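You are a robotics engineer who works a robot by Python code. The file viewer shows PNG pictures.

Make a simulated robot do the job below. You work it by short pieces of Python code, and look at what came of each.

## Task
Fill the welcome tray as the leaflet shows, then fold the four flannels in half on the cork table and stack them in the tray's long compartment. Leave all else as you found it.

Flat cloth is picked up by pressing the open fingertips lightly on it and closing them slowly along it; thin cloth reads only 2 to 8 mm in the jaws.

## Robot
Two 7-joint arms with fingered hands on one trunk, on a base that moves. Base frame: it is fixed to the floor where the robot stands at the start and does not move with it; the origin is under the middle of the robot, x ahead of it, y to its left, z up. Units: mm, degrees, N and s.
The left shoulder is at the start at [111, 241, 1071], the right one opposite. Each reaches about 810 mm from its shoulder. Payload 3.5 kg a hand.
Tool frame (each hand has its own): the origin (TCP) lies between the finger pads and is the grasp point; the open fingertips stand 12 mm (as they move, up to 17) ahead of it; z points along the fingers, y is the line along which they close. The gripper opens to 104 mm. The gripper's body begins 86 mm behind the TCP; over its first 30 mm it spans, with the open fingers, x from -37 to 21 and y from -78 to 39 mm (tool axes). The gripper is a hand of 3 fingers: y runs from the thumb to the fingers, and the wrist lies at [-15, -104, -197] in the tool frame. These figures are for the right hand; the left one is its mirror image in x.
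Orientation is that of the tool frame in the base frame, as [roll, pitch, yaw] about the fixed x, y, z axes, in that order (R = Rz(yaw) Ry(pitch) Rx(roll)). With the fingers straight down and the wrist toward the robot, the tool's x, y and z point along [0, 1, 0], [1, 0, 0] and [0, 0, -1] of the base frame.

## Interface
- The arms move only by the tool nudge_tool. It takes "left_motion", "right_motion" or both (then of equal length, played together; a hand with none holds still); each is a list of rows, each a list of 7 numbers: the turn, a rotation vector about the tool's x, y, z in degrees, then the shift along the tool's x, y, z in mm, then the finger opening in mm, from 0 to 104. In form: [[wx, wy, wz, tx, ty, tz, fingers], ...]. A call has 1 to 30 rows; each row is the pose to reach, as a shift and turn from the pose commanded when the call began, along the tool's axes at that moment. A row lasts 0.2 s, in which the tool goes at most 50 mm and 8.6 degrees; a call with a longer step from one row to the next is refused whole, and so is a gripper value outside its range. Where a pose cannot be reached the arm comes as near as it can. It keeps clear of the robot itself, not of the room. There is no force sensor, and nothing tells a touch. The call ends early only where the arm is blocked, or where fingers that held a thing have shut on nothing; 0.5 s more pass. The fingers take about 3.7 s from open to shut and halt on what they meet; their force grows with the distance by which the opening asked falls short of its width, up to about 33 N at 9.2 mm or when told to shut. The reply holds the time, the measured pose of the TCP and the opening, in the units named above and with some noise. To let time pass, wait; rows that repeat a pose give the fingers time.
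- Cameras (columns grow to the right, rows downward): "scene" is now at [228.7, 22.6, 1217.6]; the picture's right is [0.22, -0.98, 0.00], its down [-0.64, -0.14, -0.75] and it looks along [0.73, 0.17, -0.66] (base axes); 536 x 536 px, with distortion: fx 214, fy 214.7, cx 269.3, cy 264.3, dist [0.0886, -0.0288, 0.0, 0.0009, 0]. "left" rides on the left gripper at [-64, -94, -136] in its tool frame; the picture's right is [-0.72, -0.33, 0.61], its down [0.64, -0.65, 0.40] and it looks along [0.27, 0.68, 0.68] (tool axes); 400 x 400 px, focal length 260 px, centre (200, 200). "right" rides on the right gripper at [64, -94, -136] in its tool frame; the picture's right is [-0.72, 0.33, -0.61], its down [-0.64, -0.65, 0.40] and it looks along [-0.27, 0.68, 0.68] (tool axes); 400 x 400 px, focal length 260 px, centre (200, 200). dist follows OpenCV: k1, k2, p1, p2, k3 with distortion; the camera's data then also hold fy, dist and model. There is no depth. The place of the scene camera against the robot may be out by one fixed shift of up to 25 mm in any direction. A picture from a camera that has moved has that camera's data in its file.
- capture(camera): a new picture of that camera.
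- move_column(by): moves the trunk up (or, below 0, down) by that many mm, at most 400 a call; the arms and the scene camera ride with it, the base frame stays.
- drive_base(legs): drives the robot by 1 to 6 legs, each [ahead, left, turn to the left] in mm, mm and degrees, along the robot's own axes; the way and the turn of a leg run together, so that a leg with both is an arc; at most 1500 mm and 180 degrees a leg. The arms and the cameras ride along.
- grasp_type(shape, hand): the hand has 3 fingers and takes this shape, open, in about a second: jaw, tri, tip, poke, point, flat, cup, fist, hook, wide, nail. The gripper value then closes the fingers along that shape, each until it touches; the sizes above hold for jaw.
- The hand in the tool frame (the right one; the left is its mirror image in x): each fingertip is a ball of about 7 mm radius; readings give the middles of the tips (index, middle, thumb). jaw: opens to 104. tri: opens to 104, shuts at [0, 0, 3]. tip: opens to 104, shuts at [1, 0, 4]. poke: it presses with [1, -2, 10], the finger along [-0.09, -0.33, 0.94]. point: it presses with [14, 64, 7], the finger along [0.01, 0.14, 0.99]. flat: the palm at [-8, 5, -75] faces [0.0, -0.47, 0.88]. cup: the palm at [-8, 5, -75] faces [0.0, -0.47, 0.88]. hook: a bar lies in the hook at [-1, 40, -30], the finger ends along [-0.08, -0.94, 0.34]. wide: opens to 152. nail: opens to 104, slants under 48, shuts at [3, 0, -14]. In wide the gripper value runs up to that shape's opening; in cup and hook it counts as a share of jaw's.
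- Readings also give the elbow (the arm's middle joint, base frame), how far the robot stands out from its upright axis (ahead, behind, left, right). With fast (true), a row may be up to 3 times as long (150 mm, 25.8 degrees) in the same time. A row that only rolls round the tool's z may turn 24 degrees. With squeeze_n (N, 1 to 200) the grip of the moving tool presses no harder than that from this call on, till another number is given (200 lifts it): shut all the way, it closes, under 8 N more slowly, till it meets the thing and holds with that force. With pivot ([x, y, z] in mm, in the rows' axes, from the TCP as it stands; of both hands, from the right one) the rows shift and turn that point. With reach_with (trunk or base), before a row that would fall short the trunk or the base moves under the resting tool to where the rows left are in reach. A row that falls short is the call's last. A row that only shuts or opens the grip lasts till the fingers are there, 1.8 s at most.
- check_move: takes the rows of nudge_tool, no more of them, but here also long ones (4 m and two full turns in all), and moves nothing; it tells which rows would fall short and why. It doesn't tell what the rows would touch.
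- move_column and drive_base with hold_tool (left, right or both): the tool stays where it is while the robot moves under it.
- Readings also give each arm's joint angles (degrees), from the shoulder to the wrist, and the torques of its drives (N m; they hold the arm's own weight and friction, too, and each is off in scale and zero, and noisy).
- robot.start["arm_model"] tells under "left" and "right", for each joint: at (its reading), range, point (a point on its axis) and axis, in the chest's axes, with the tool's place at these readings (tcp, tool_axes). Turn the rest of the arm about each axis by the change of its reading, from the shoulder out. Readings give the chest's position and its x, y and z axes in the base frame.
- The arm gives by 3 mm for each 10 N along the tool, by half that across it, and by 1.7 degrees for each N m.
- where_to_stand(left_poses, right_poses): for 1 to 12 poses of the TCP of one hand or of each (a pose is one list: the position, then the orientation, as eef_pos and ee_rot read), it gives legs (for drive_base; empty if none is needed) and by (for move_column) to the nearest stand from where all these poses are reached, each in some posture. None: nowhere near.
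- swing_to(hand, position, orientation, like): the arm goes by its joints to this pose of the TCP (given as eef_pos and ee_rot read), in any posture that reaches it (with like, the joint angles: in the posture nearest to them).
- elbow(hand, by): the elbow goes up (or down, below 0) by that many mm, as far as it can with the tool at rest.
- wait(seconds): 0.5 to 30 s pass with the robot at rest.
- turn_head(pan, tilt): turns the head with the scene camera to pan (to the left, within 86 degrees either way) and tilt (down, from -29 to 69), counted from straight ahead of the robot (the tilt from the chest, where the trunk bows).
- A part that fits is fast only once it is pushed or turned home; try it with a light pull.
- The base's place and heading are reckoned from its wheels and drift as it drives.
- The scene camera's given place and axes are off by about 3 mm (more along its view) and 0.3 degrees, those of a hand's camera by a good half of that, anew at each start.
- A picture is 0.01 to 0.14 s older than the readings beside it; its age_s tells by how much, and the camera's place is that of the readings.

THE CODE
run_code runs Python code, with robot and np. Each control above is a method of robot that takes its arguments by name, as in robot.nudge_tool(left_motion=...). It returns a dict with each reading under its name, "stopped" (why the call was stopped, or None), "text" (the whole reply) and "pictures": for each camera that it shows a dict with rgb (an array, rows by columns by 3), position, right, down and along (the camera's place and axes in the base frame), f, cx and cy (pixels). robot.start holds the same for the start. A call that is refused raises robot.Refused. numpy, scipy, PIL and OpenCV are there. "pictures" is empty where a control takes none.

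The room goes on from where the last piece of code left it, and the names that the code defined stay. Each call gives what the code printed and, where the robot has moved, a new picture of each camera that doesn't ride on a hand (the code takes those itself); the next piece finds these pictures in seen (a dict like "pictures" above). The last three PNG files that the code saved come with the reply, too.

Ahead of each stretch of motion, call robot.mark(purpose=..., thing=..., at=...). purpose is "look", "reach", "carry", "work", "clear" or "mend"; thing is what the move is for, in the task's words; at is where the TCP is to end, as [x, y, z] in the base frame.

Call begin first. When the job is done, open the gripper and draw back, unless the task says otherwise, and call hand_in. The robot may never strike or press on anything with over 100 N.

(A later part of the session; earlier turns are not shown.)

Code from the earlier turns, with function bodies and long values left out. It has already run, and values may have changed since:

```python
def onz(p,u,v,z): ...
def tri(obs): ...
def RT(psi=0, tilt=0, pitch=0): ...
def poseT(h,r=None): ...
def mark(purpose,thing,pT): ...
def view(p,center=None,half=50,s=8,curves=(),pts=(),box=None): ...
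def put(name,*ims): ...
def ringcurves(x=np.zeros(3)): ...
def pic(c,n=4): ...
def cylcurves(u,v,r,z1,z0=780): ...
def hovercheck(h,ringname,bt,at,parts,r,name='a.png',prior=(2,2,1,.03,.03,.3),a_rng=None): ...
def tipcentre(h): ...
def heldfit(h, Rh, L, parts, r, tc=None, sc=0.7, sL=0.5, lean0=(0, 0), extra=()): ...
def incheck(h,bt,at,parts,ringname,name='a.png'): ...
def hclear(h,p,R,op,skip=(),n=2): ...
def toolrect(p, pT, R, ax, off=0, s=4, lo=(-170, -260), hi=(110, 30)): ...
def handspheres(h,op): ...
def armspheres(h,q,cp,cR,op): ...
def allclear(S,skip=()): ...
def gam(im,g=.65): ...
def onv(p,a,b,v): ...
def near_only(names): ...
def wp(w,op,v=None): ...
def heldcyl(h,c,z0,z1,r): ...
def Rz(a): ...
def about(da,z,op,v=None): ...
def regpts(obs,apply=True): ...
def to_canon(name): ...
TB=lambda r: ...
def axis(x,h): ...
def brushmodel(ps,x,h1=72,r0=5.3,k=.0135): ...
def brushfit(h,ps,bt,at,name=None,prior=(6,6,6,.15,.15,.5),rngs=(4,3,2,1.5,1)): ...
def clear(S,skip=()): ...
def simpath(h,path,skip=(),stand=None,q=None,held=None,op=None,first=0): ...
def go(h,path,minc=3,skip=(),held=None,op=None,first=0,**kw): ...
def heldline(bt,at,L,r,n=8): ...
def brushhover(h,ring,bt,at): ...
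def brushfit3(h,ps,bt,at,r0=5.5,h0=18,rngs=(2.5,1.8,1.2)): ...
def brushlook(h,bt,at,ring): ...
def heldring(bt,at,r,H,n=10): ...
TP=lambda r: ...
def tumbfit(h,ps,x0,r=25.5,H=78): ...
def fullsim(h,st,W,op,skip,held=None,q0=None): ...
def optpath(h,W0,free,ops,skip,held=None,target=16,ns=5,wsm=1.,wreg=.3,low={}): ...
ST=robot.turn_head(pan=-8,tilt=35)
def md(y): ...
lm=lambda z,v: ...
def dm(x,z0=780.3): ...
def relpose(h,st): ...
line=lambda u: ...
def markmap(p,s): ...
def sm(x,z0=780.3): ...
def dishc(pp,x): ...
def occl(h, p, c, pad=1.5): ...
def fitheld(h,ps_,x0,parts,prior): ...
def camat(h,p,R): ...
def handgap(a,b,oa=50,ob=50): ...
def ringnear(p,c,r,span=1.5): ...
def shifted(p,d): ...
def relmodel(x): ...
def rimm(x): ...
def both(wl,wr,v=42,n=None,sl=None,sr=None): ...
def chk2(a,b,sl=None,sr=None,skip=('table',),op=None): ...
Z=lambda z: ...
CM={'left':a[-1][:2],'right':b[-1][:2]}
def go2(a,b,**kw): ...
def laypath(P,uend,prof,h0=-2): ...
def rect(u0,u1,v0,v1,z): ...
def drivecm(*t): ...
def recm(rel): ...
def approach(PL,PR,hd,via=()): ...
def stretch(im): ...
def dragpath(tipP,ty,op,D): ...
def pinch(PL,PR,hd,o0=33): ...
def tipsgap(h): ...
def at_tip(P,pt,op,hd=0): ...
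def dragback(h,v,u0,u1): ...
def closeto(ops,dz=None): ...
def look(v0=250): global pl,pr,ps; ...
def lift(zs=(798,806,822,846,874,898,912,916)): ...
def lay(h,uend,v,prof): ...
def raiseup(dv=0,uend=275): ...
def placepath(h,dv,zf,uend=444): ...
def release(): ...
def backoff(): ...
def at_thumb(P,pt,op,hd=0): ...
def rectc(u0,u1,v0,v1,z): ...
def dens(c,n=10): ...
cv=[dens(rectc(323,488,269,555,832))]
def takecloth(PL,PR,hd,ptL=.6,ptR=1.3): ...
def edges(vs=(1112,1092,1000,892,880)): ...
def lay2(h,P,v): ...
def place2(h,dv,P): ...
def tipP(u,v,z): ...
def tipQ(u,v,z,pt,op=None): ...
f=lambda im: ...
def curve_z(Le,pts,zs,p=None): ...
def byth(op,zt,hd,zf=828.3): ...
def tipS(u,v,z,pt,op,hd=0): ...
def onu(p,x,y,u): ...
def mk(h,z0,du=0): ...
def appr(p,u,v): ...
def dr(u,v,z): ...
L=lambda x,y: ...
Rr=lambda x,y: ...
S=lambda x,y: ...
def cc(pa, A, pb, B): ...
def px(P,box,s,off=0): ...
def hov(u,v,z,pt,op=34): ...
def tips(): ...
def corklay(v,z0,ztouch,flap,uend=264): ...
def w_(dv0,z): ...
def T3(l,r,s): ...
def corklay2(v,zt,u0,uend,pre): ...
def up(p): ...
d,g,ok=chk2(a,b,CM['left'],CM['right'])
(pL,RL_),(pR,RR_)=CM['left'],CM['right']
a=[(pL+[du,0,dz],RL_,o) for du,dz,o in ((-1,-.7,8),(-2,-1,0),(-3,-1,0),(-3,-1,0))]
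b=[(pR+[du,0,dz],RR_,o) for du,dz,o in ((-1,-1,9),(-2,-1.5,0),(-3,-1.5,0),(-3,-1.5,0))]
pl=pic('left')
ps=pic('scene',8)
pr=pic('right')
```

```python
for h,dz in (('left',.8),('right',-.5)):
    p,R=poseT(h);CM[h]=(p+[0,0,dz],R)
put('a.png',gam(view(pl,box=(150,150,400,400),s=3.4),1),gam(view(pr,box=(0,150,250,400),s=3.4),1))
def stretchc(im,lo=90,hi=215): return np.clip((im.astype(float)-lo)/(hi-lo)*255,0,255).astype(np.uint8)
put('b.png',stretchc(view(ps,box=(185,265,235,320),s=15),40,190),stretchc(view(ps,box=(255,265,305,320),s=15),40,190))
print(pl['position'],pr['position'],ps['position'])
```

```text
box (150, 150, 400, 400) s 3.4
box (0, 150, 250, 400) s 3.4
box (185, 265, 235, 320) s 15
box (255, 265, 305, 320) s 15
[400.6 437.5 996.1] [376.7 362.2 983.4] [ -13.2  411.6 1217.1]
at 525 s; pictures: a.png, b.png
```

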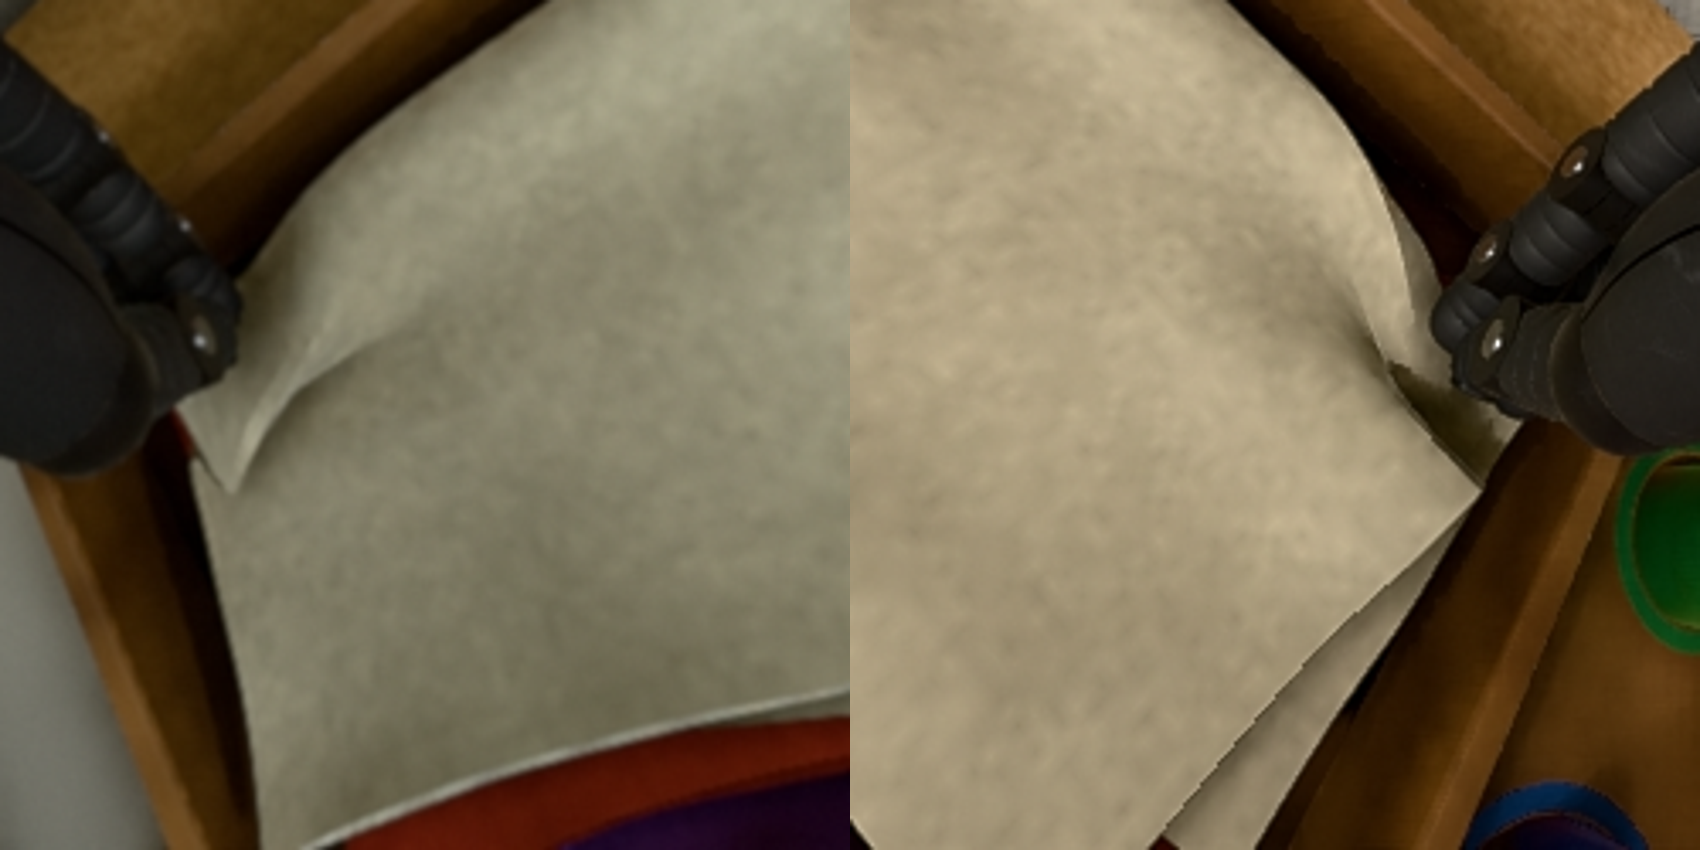

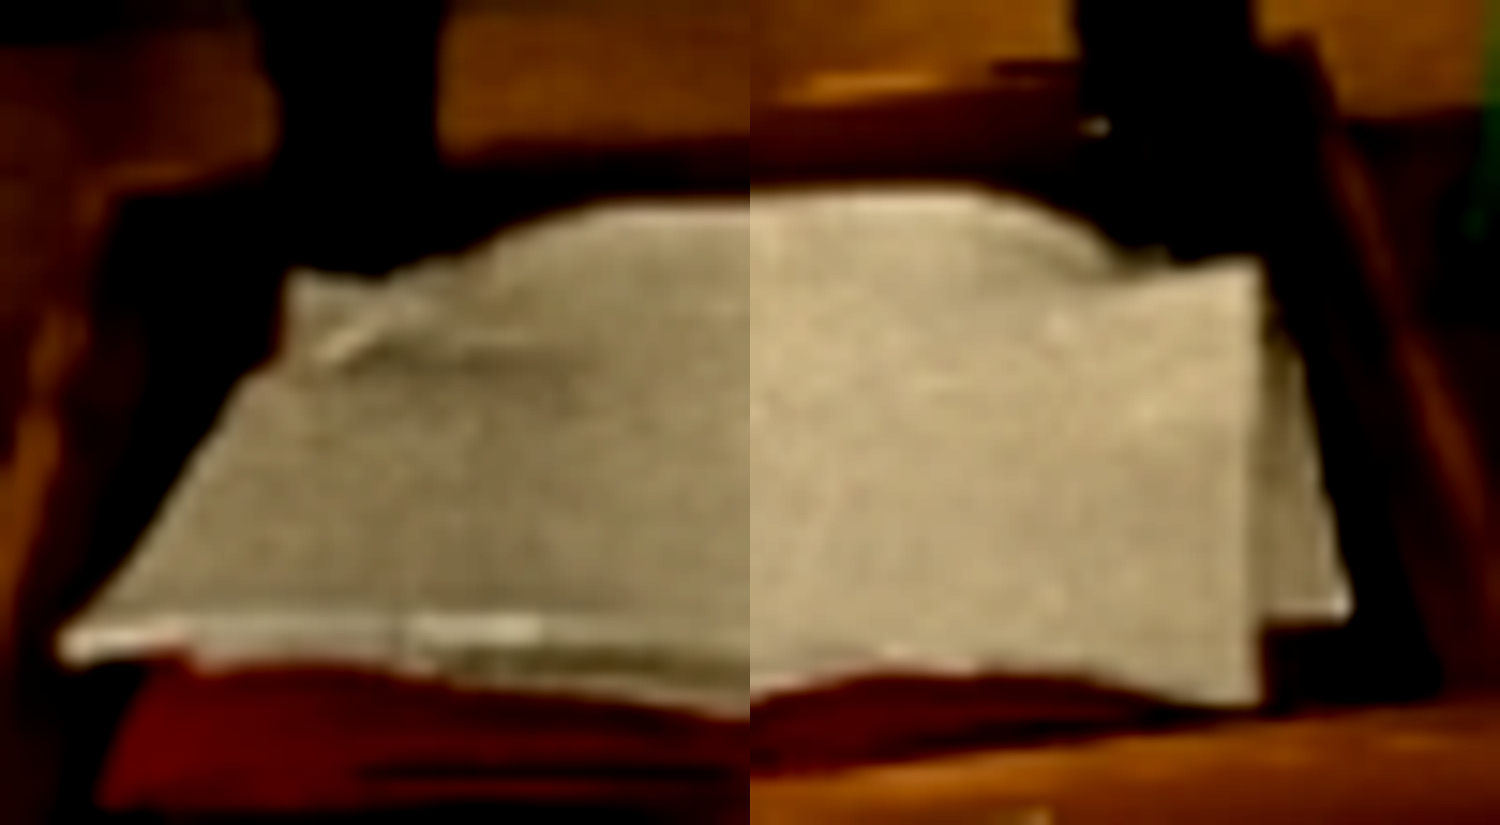

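```python
def L_(q): return (pl,*px([q],(150,150),3.4)[0])
def R_(q): return (pr,*px([q],(0,150),3.4,850)[0])
def SL_(q): return (ps,*px([q],(185,265),15)[0])
def SR_(q): return (ps,*px([q],(255,265),15,750)[0])
print('R crest',tri([R_((1480,490)),SR_((1258,262))]))
print('R crest inner',[onz(*R_((1392,370)),z).round() for z in (830,838)])
print('L pleat',tri([L_((232,492)),SL_((320,358))]))
print('L kink',tri([L_((190,460)),SL_((243,382))]))
print('L back',[onz(*SL_((292,270)),z).round() for z in (828,834,840)])
print('R corners',onz(*SR_((1352,612)),814),onz(*SR_((1258,708)),819))
for q in ((235,280),(300,200),(400,100)): print('Lfold',onz(*L_(q),828).round())
for q in ((1440,275),(1380,170),(1300,70),(1522,422)): print('Rfold',onz(*R_(q),824).round())
```

```text
R crest (array([422.2, 289.9, 838.5]), [0.5, 0.5])
R crest inner [array([433., 314., 830.]), array([430., 316., 838.])]
L pleat (array([434.4, 511.4, 838. ]), [2.0, 2.0])
L kink (array([449.6, 527.2, 820.3]), [0.1, 0.1])
L back [array([471., 519., 828.]), array([463., 517., 834.]), array([456., 516., 840.])]
R corners [358.8 287.  814. ] [336.1 309.  819. ]
Lfold [472. 494. 828.]
Lfold [477. 472. 828.]
Lfold [480. 443. 828.]
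Rfold [457. 314. 824.]
Rfold [467. 337. 824.]
Rfold [473. 362. 824.]
Rfold [443. 282. 824.]
at 525 s; pictures: none, as the robot has not moved
```

```python
mark('mend','cream flannel',(456,300,850))
th=[440,502,842.5]
a=[at_tip([467.5,502,839.5],-13,14),at_tip([467.5,502,839.5],-13,14),at_tip([467.5,502,839.5],-8,14),at_thumb(th,-3.5,14),at_thumb(th,3,14),at_thumb(th,5,20),at_thumb(th,3,27),at_thumb(th,-2,27)]
b=[at_tip([u,300,z],pt,o) for u,z,pt,o in ((451,833,-9,4),(453,839,-9,12),(456,846,-9,16),(461,851,-9,20),(467,853,-8,24),(473,852,-8,27),(477,849,-8,27),(478,847,-8,27))]
d,g,ok=chk2(a,b,CM['left'],CM['right']);print(d,g,ok);assert ok and d>1 and g>3
go2(a,b);tips()
pl=pic('left');ps=pic('scene',8);pr=pic('right')
put('a.png',gam(view(pl,box=(150,150,400,400),s=3.4),.8),gam(view(pr,box=(0,150,250,400),s=3.4),.8))
put('b.png',gam(view(ps,center=[405,412,820],half=75,s=7,curves=cv)))
```

```text
sim left rows 8 ikerr 0.0 margin 31 q [ 98.  15. -83.  63.  54. -69.  53.] [('wback', 5, (7, 0)), ('wleft', 34, (0, 9)), ('tfloor', 40, (0, 0)), ('leaflet', 43, (0, 35))]
 sim right rows 8 ikerr 0.0 margin 37 q [ 99.  14. -80.  55.  61. -72.  42.] [('wright', 11, (0, 9)), ('wback', 12, (7, 0)), ('trayblock', 25, (0, 9)), ('tfloor', 33, (0, 0))]
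 gap 33 every row is in reach
4.9762291041010265 33.082070049333964 True
t 527.4 left stopped None T [460.4 501.9 844.2] open 27.0 q [97.7, 15.0, -83.5, 62.9, 54.9, -68.6, 53.3] chest [-163.6  420.8 1079.9] ('err', array([-0.2, -0.1, -0.4]), np.float64(0.36))
t 527.4 right stopped None T [458.2 300.7 854.3] open 25.9 q [97.4, 13.6, -76.9, 55.1, 59.0, -73.2, 41.3] chest [-163.6  420.8 1079.9] ('err', array([-0. ,  0.7,  0.5]), np.float64(0.24))
left [[480.9, 495.9, 839.4], [480.7, 512.6, 840.6], [439.5, 501.3, 842.2]] [41.9 42.8]
right [[477.1, 307.1, 846.9], [478.4, 289.4, 846.9], [437.4, 299.8, 853.9]] [41.  42.9]
box (150, 150, 400, 400) s 3.4
box (0, 150, 250, 400) s 3.4
box (169, 221, 319, 371) s 7
at 527 s; pictures: scene, a.png, b.png
```

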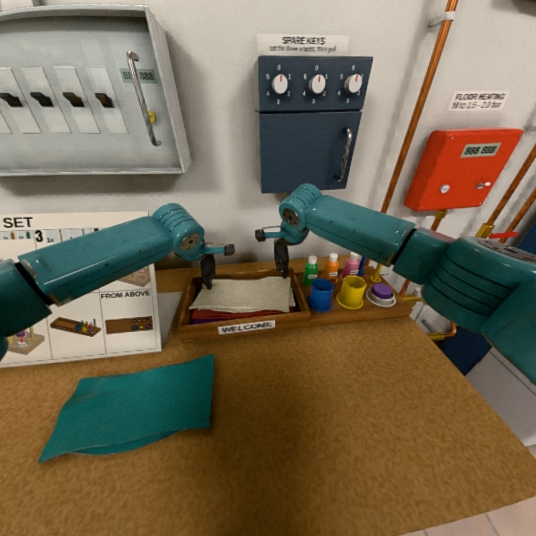

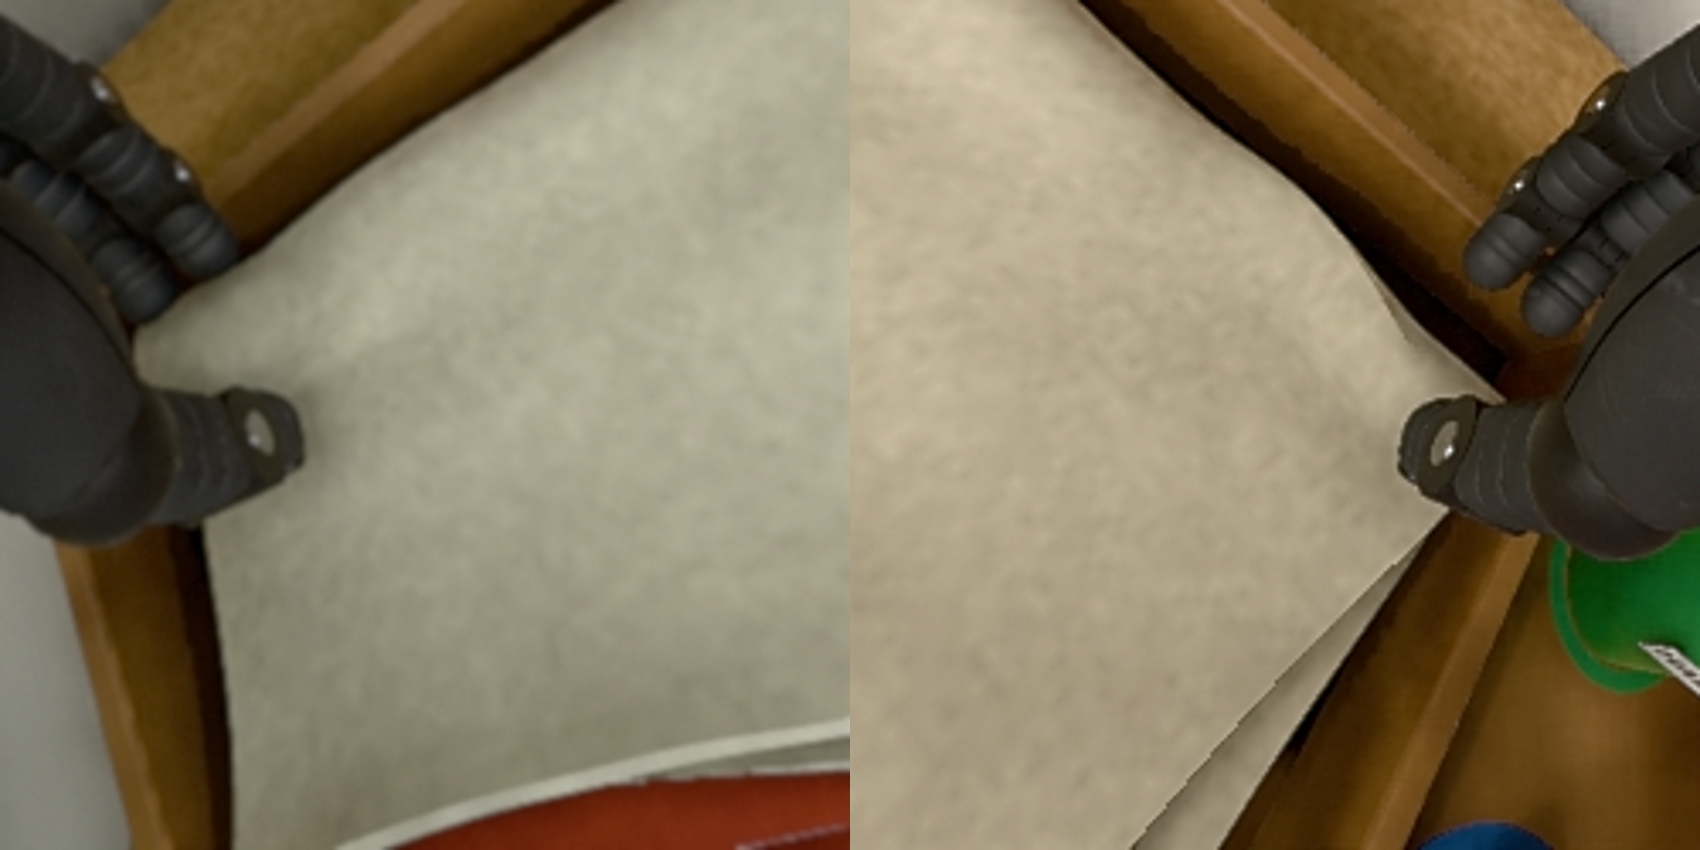

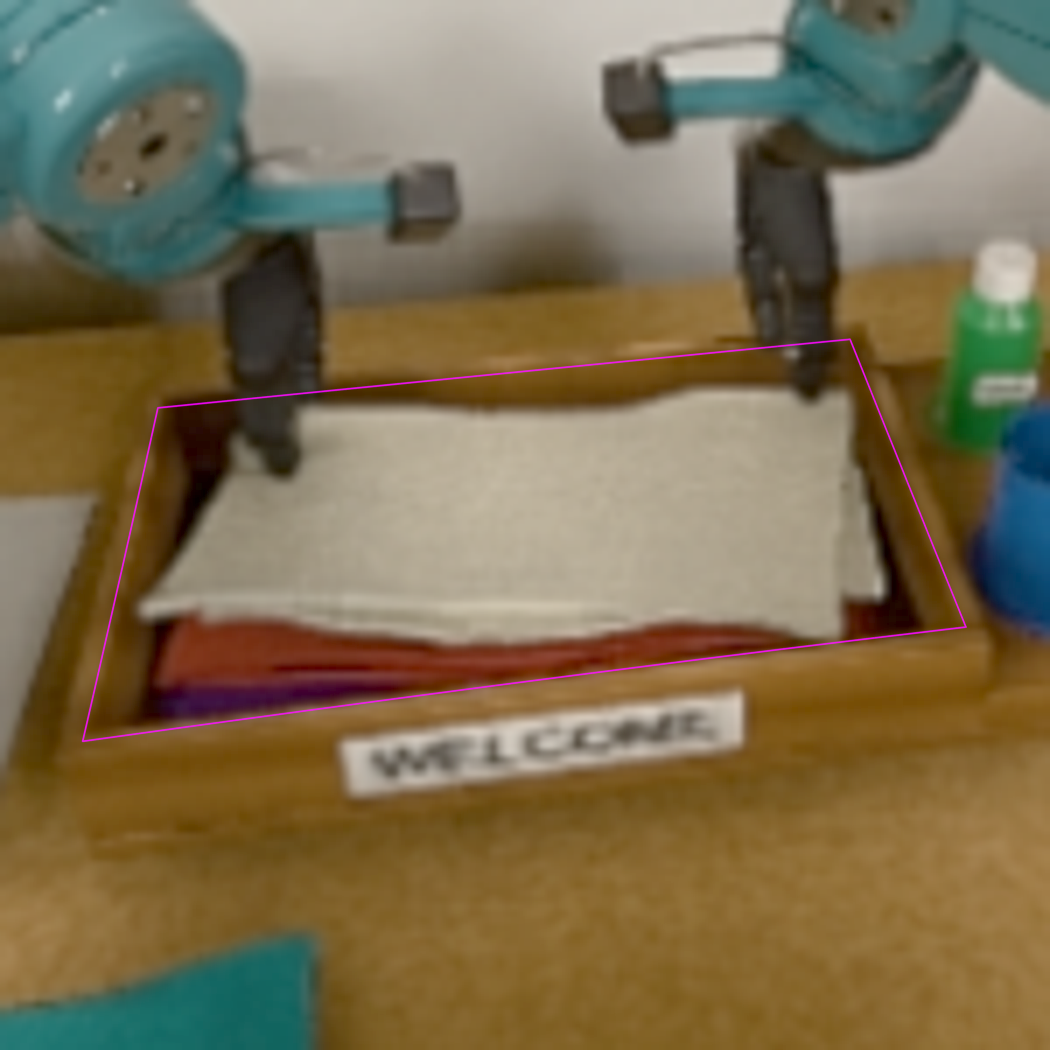

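```python
S_=lambda P:px(P,(169,221),7)
cc(pl,px([(140,328),(185,295),(240,258),(300,215),(380,155)],(150,150),3.4),ps,S_([(232,418),(300,405),(350,406),(450,409),(550,408)]));print()
cc(pr,px([(1500,395),(1460,360),(1415,320),(1360,255),(1300,188),(1200,115)],(0,150),3.4,850),ps,S_([(853,388),(800,388),(740,387),(690,388),(640,402),(550,408)]))
put('b.png',gam(view(ps,box=(190,265,235,305),s=16),.9),gam(view(ps,box=(255,262,300,302),s=16),.9))
```

```text
[487.1 525.9 824. ] err 0.0 t 0.1
[482.3 509.  829.5] err 0.0 t 0.7
[478.3 492.  832.6] err 0.0 t 1.4
[479.7 476.6 829. ] err 0.0 t 2.1
[483.  456.  822.7] err 0.0 t 2.6

[463.3 282.  826.4] err 0.0 t 0.4
[463.  295.6 828.3] err 0.0 t 1.0
[462.9 310.  830.5] err 0.0 t 1.5
[467.3 327.7 829.4] err 0.1 t 2.3
[472.8 346.1 825.2] err 0.0 t 3.2
[473.2 371.5 821.8] err 0.0 t 4.2
box (190, 265, 235, 305) s 16
box (255, 262, 300, 302) s 16
at 527 s; pictures: b.png
```

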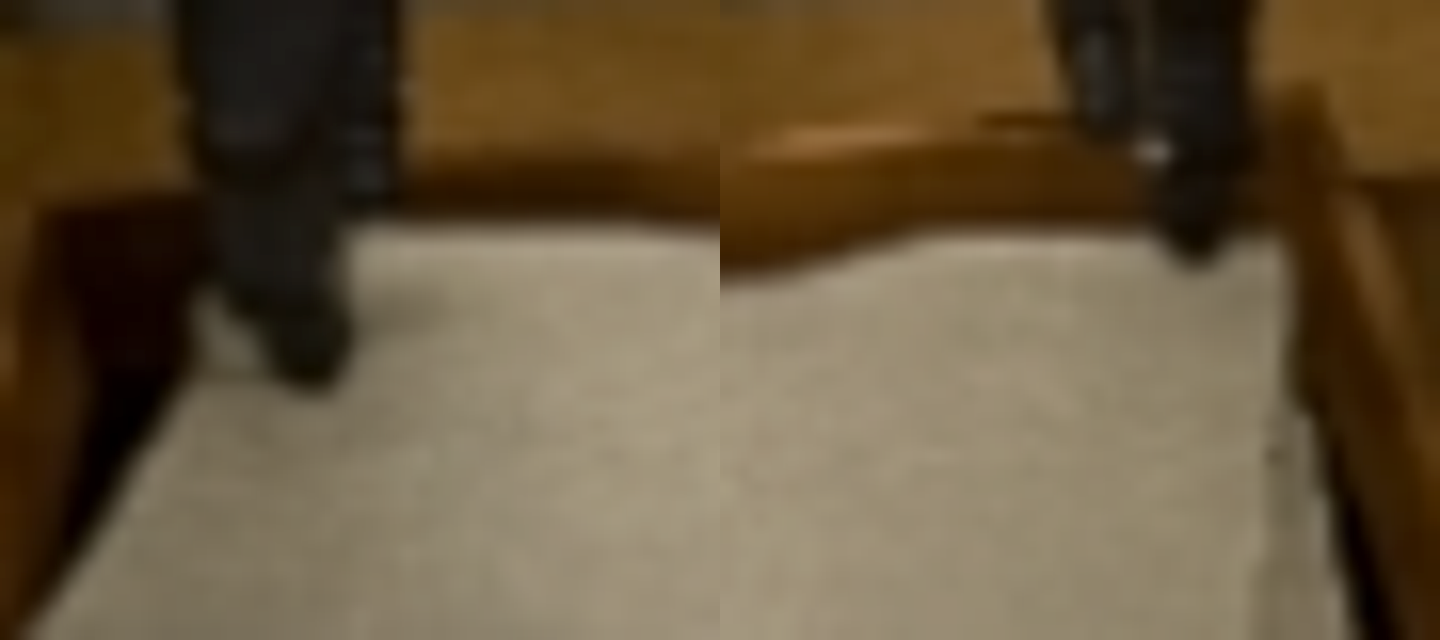

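```python
a=[at_thumb([439.5,502,z],pt,27) for z,pt in ((841.7,-3),(841,-4.5),(840.3,-6),(840,-7))]
b=[at_tip([u,300,z],pt,28) for u,z,pt in ((476,840,-8),(474.5,832,-9.5),(473,827,-10.5),(472.3,824.7,-10.5))]
print([(x[0]+x[1]@[0,x[2]/2+7,4]).round(1) for x in a],(b[-1][0]+b[-1][1]@[0,-21,2.8]).round(1))
d,g,ok=chk2(a,b,CM['left'],CM['right']);print(d,g,ok);assert ok and d>-.5 and g>3
go2(a,b);tips()
pl=pic('left');pr=pic('right')
put('a.png',gam(view(pl,box=(140,170,320,350),s=4.5)),gam(view(pr,box=(80,170,260,350),s=4.5)))
```

```text
[array([480.4, 502. , 838.4]), array([480.3, 502. , 836.6]), array([480.1, 502. , 834.8]), array([480. , 502. , 833.8])] [431.2 300.  833.5]
 sim left rows 4 ikerr 0.0 margin 34 q [ 98.  11. -82.  55.  59. -71.  47.] [('wback', 1, (3, 1)), ('wleft', 33, (3, 9)), ('tfloor', 34, (3, 0)), ('leaflet', 43, (3, 35))]
 sim right rows 4 ikerr 0.0 margin 36 q [ 96.  13. -78.  53.  61. -72.  40.] [('wback', 0, (3, 2)), ('wright', 11, (3, 11)), ('trayblock', 20, (3, 9)), ('tfloor', 25, (3, 0))]
 gap 32 every row is in reach
0.1942210212331208 32.08351364035798 True
t 528.5 left stopped None T [459.1 501.6 841.6] open 27.0 q [98.0, 11.4, -82.2, 54.9, 59.4, -70.4, 47.2] chest [-165.1  420.7 1080.3] ('err', array([-1. , -0.4,  1.3]), np.float64(0.22))
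t 528.5 right stopped None T [455.  299.9 841.6] open 27.4 q [96.1, 13.2, -76.6, 53.9, 58.9, -72.7, 40.7] chest [-165.1  420.7 1080.3] ('err', array([ 2.6, -0.1,  9.1]), np.float64(1.31))
left [[479.2, 495.6, 835.2], [478.2, 512.5, 835.5], [437.1, 501.8, 840.4]] [42.9 42.7]
right [[473.7, 306.3, 833.9], [474.2, 289.1, 835.9], [433.0, 298.8, 842.1]] [42.2 42.8]
box (140, 170, 320, 350) s 4.5
box (80, 170, 260, 350) s 4.5
at 528 s; pictures: scene, a.png
```

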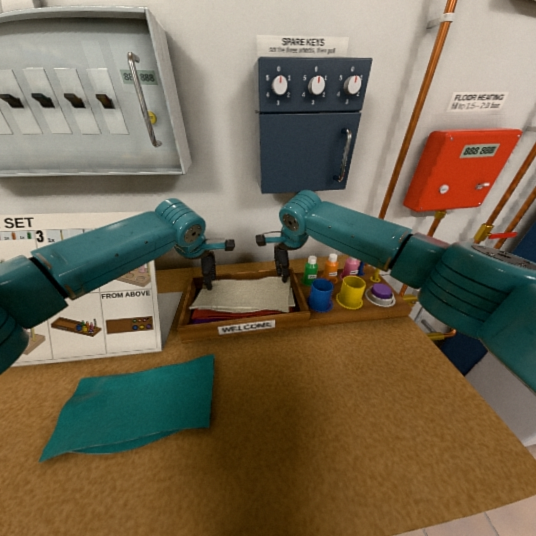

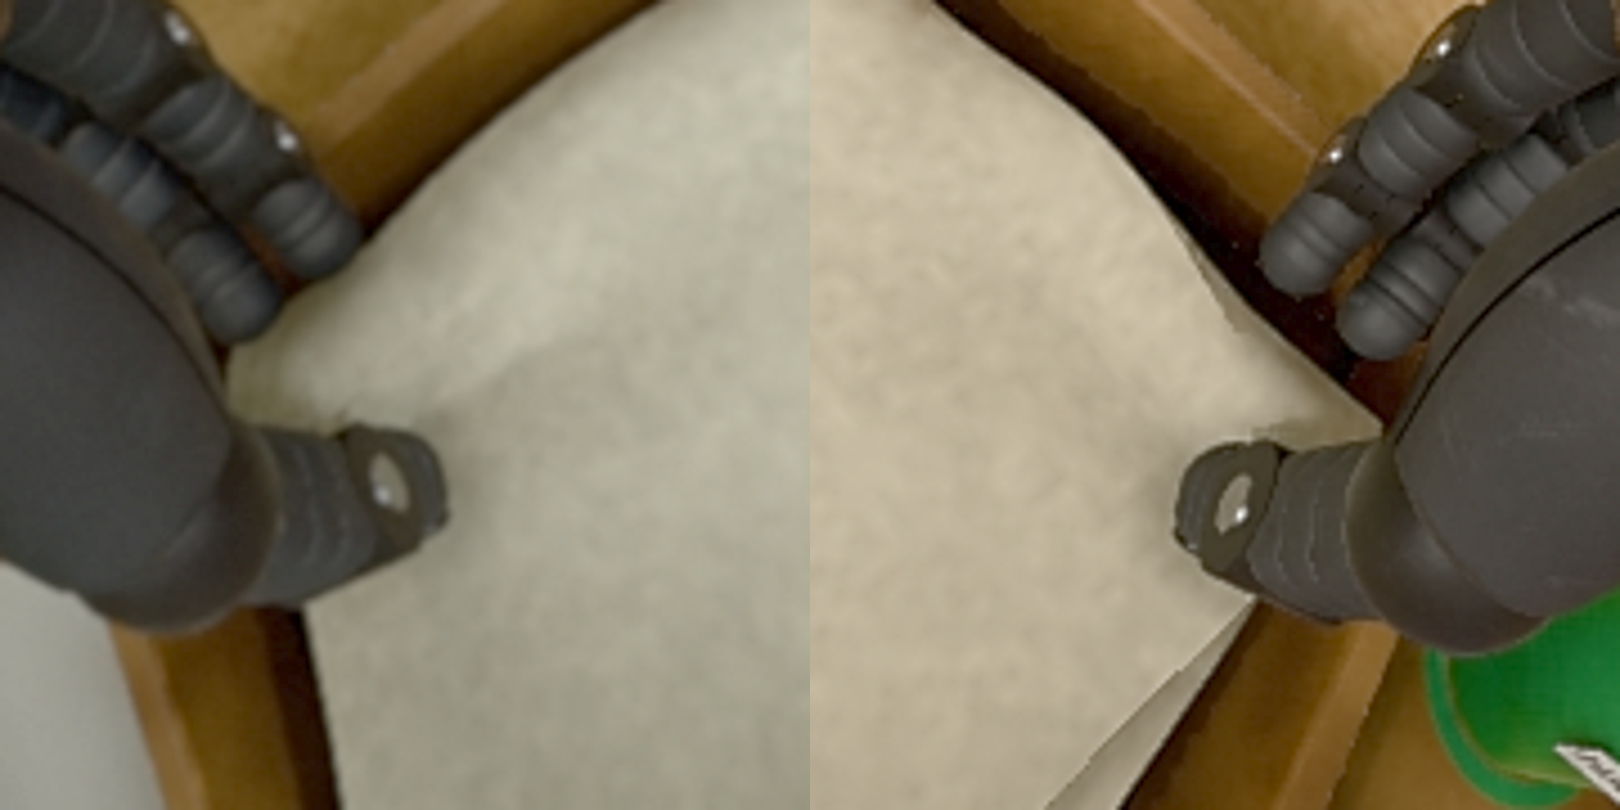

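```python
a=[at_thumb([438.5,502,839.8],pt,o) for pt,o in ((-7,27),(-7,27),(-6.5,27),(-4,23),(-1,19),(2.5,15),(5,11.5))]
b=[at_thumb([432,300,z],pt,o) for z,pt,o in ((838.5,-12.5,28),(839.5,-15.5,28),(839.5,-17,25),(839.5,-16,21.5),(839.5,-15,18),(839.5,-13,14.5),(839.5,-11,11.5))]
print([(x[0]+x[1]@[0,x[2]/2+7,4]).round(1) for x in a+b])
d,g,ok=chk2(a,b,CM['left'],CM['right']);print(d,g,ok);assert ok and d>-.5 and g>3
go2(a,b,squeeze_n=25);tips()
pl=pic('left');ps=pic('scene',8);pr=pic('right')
put('a.png',gam(view(pl,box=(140,170,320,350),s=4.5)),gam(view(pr,box=(80,170,260,350),s=4.5)))
put('b.png',gam(view(ps,center=[405,412,820],half=75,s=7,curves=cv)))
```

```text
[array([479. , 502. , 833.6]), array([479. , 502. , 833.6]), array([479.1, 502. , 834. ]), array([475.3, 502. , 836. ]), array([471.5, 502. , 838. ]), array([467.5, 502. , 839.9]), array([464. , 502. , 840.8]), array([472.7, 300. , 828.2]), array([472.2, 300. , 827.1]), array([468.9, 300. , 826.9]), array([465.8, 300. , 828.6]), array([462.6, 300. , 830.1]), array([459.5, 300. , 831.9]), array([456.8, 300. , 833.5])]
 sim left rows 7 ikerr 0.0 margin 34 q [ 95.  20. -84.  75.  45. -68.  63.] [('wback', 2, (0, 1)), ('wleft', 33, (0, 9)), ('tfloor', 34, (0, 0)), ('leaflet', 43, (0, 35))]
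 sim right rows 7 ikerr 0.1 margin 29 q [ 97.  14. -79.  55.  62. -73.  42.] [('wback', 0, (1, 2)), ('wright', 11, (1, 10)), ('trayblock', 21, (2, 9)), ('tfloor', 27, (2, 0))]
 gap 33 every row is in reach
0.20930984244903428 32.671772709028474 True
t 530.3 left stopped None T [450.8 502.5 842.6] open 11.5 q [97.2, 20.0, -87.0, 75.6, 46.1, -67.2, 64.5] chest [-163.6  420.8 1080.3] ('err', array([-0.2,  0.5, -1.1]), np.float64(0.15))
t 530.3 right stopped None T [445.3 299.9 840.9] open 7.8 q [95.7, 14.2, -76.0, 56.3, 59.6, -74.9, 41.0] chest [-163.6  420.8 1080.3] ('err', array([ 0.3, -0.1,  1.1]), np.float64(0.18))
left [[462.2, 496.5, 840.3], [461.0, 513.4, 840.4], [444.8, 500.8, 841.9]] [18.  20.6]
right [[452.2, 305.7, 836.6], [451.7, 288.6, 838.8], [445.3, 300.6, 842.5]] [10.4 14. ]
box (140, 170, 320, 350) s 4.5
box (80, 170, 260, 350) s 4.5
box (169, 222, 319, 372) s 7
at 530 s; pictures: scene, a.png, b.png
```

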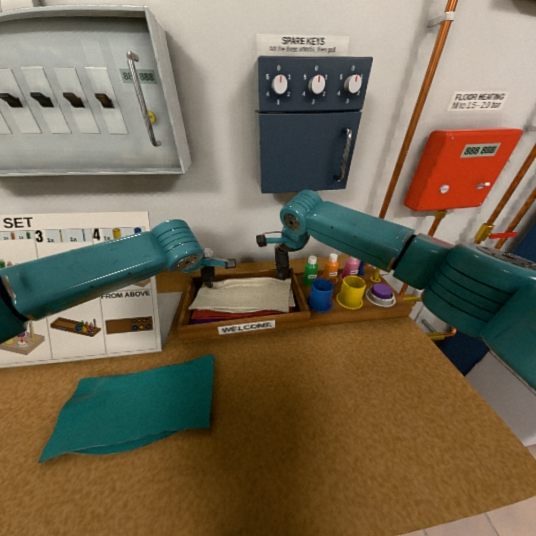

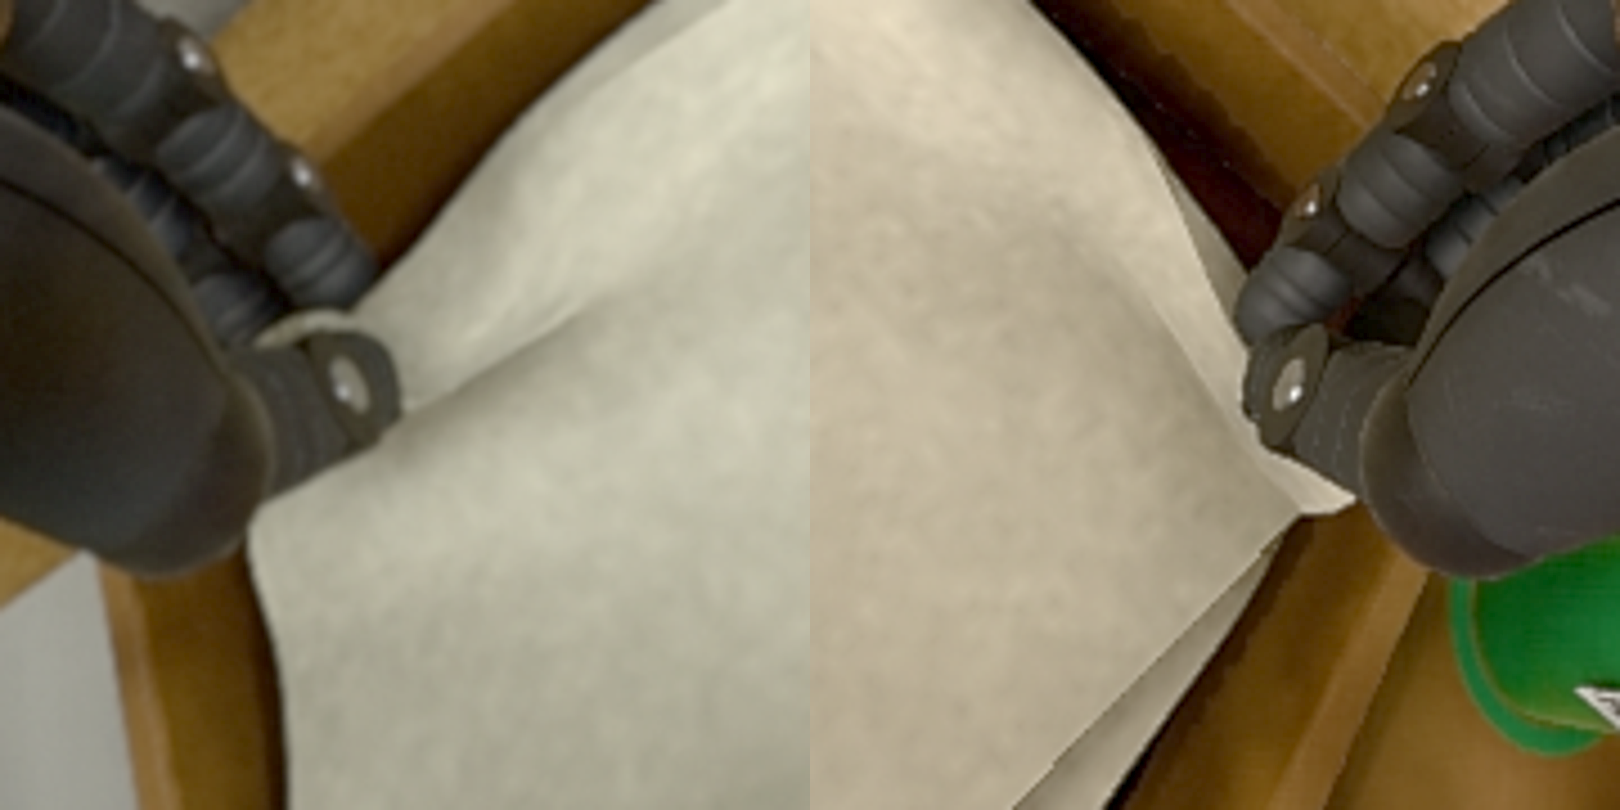

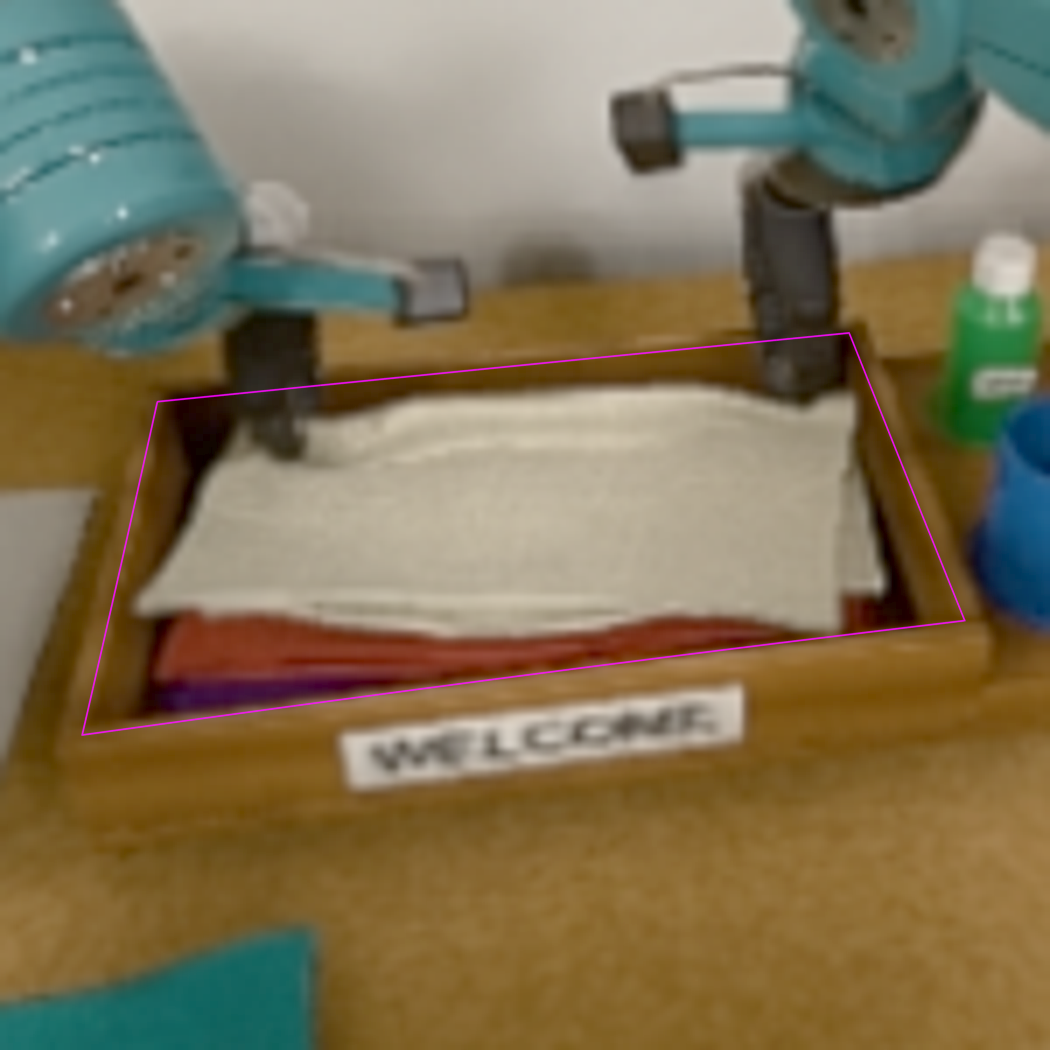

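```python
S_=lambda P:px(P,(169,222),7)
print(tri([(pr,*px([(1352,500)],(80,170),4.5,810)[0]),(ps,*S_([(853,395)])[0])]))
print(tri([(pr,*px([(1303,515)],(80,170),4.5,810)[0]),(ps,*S_([(848,425)])[0])]))
for q in ((1255,455),(1200,390),(1130,300)): print([onz(pr,*px([q],(80,170),4.5,810)[0],z).round() for z in (826,834)])
put('a.png',gam(view(pr,box=(90,190,230,360),s=5.5),1),stretchc(view(ps,box=(255,265,305,320),s=17),40,200))
print(ST['right_fingertips'],ST['right_opening'],ST['left_fingertips'])
```

```text
(array([434.4, 282.1, 841.3]), [1.5, 1.5])
(array([431.8, 283.2, 829. ]), [0.3, 0.3])
[array([436., 294., 826.]), array([433., 297., 834.])]
[array([438., 307., 826.]), array([436., 310., 834.])]
[array([443., 324., 826.]), array([440., 326., 834.])]
box (90, 190, 230, 360) s 5.5
box (255, 265, 305, 320) s 17
[[5.8, 7.6, 2.9], [-11.3, 6.6, 0.8], [0.7, -0.3, -1.6]] 7.8 [[-6.0, 11.2, 3.3], [10.9, 10.0, 3.1], [-1.7, -6.0, 0.2]]
at 530 s; pictures: a.png
```

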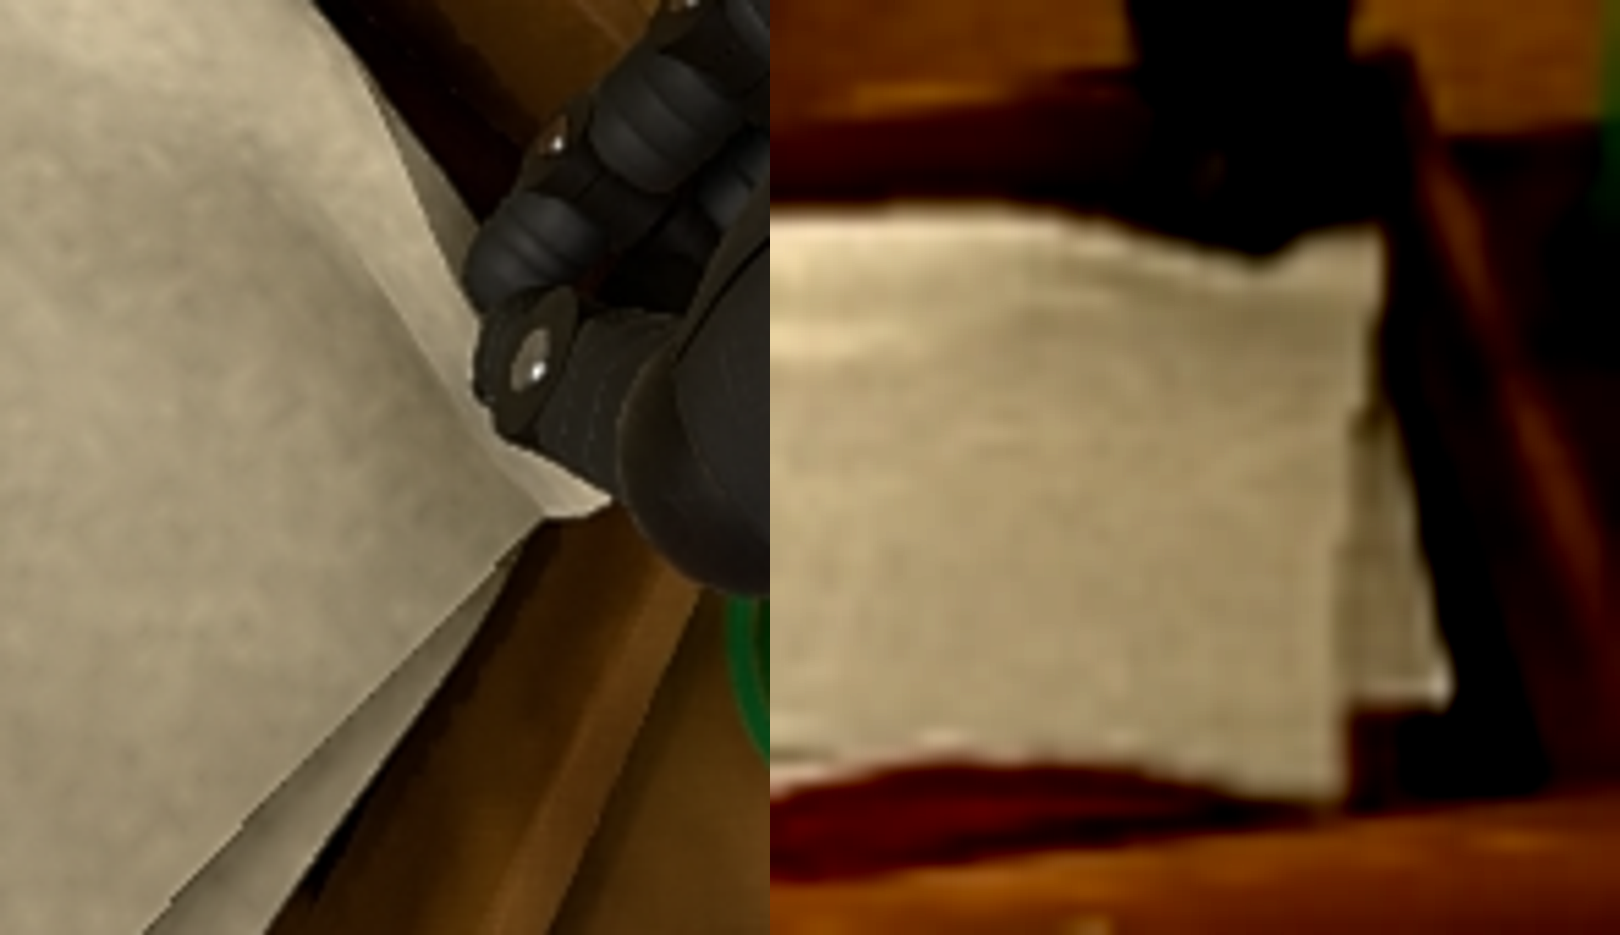

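```python
pL,RL_=CM['left'];pR,RR_=CM['right']
b=[(pR+[0,0,4],RR_,16),(pR+[0,0,9],RR_,22),(pR+[0,0,11],RR_,29),(pR+[-1,0,11],RT(0,0,-8),36),(pR+[-1,0,10],RT(0,0,-7),38)]+[at_thumb([418,300,z],-5,38) for z in (841,835.5,833)]
a=[(pL,RL_,0)]*len(b)
print([(x[0]+x[1]@[0,x[2]/2+7,4]).round(1) for x in b])
d,g,ok=chk2(a,b,CM['left'],CM['right']);print(d,g,ok);assert ok and d>.5 and g>3
go2(a,b,squeeze_n=25);tips()
pl=pic('left');ps=pic('scene',8);pr=pic('right')
put('a.png',gam(view(pl,box=(140,170,320,350),s=4.5)),gam(view(pr,box=(80,170,260,350),s=4.5)))
put('b.png',gam(view(ps,center=[405,412,820],half=75,s=7,curves=cv)))
```

```text
[array([459., 300., 837.]), array([462. , 300. , 841.5]), array([465.4, 300. , 842.8]), array([468.3, 300. , 843.4]), array([469.4, 300. , 842.7]), array([469.7, 300. , 835.3]), array([469.7, 300. , 829.8]), array([469.7, 300. , 827.3])]
 sim left rows 8 ikerr 0.0 margin 43 q [ 95.  20. -83.  76.  44. -69.  62.] [('wback', 25, (0, 1)), ('wleft', 34, (0, 9)), ('tfloor', 40, (0, 18)), ('leaflet', 49, (0, 35))]
 sim right rows 8 ikerr 0.0 margin 37 q [ 95.  19. -80.  66.  56. -71.  49.] [('wback', 5, (7, 2)), ('wright', 11, (7, 10)), ('trayblock', 21, (7, 9)), ('tfloor', 27, (7, 0))]
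 gap 35 every row is in reach
5.178266286546377 34.6046163488861 True
t 532.6 left stopped None T [450.6 502.  843.1] open 2.5 q [97.2, 20.0, -87.0, 75.5, 46.2, -67.2, 64.4] chest [-164.   420.6 1080.3] ('err', array([-0.3,  0. , -0.6]), np.float64(0.12))
t 532.6 right stopped None T [444.1 300.5 835.7] open 37.5 q [94.6, 18.7, -79.0, 66.5, 54.4, -71.3, 49.4] chest [-164.   420.6 1080.3] ('err', array([-0.1,  0.5,  2.2]), np.float64(0.35))
left [[458.1, 497.7, 840.5], [457.0, 513.6, 841.2], [446.8, 504.7, 841.1]] [13.3 13.6]
right [[469.5, 306.4, 829.4], [467.5, 289.9, 830.8], [417.9, 300.5, 834.4]] [52.2 50.9]
box (140, 170, 320, 350) s 4.5
box (80, 170, 260, 350) s 4.5
box (169, 221, 319, 371) s 7
at 533 s; pictures: scene, a.png, b.png
```

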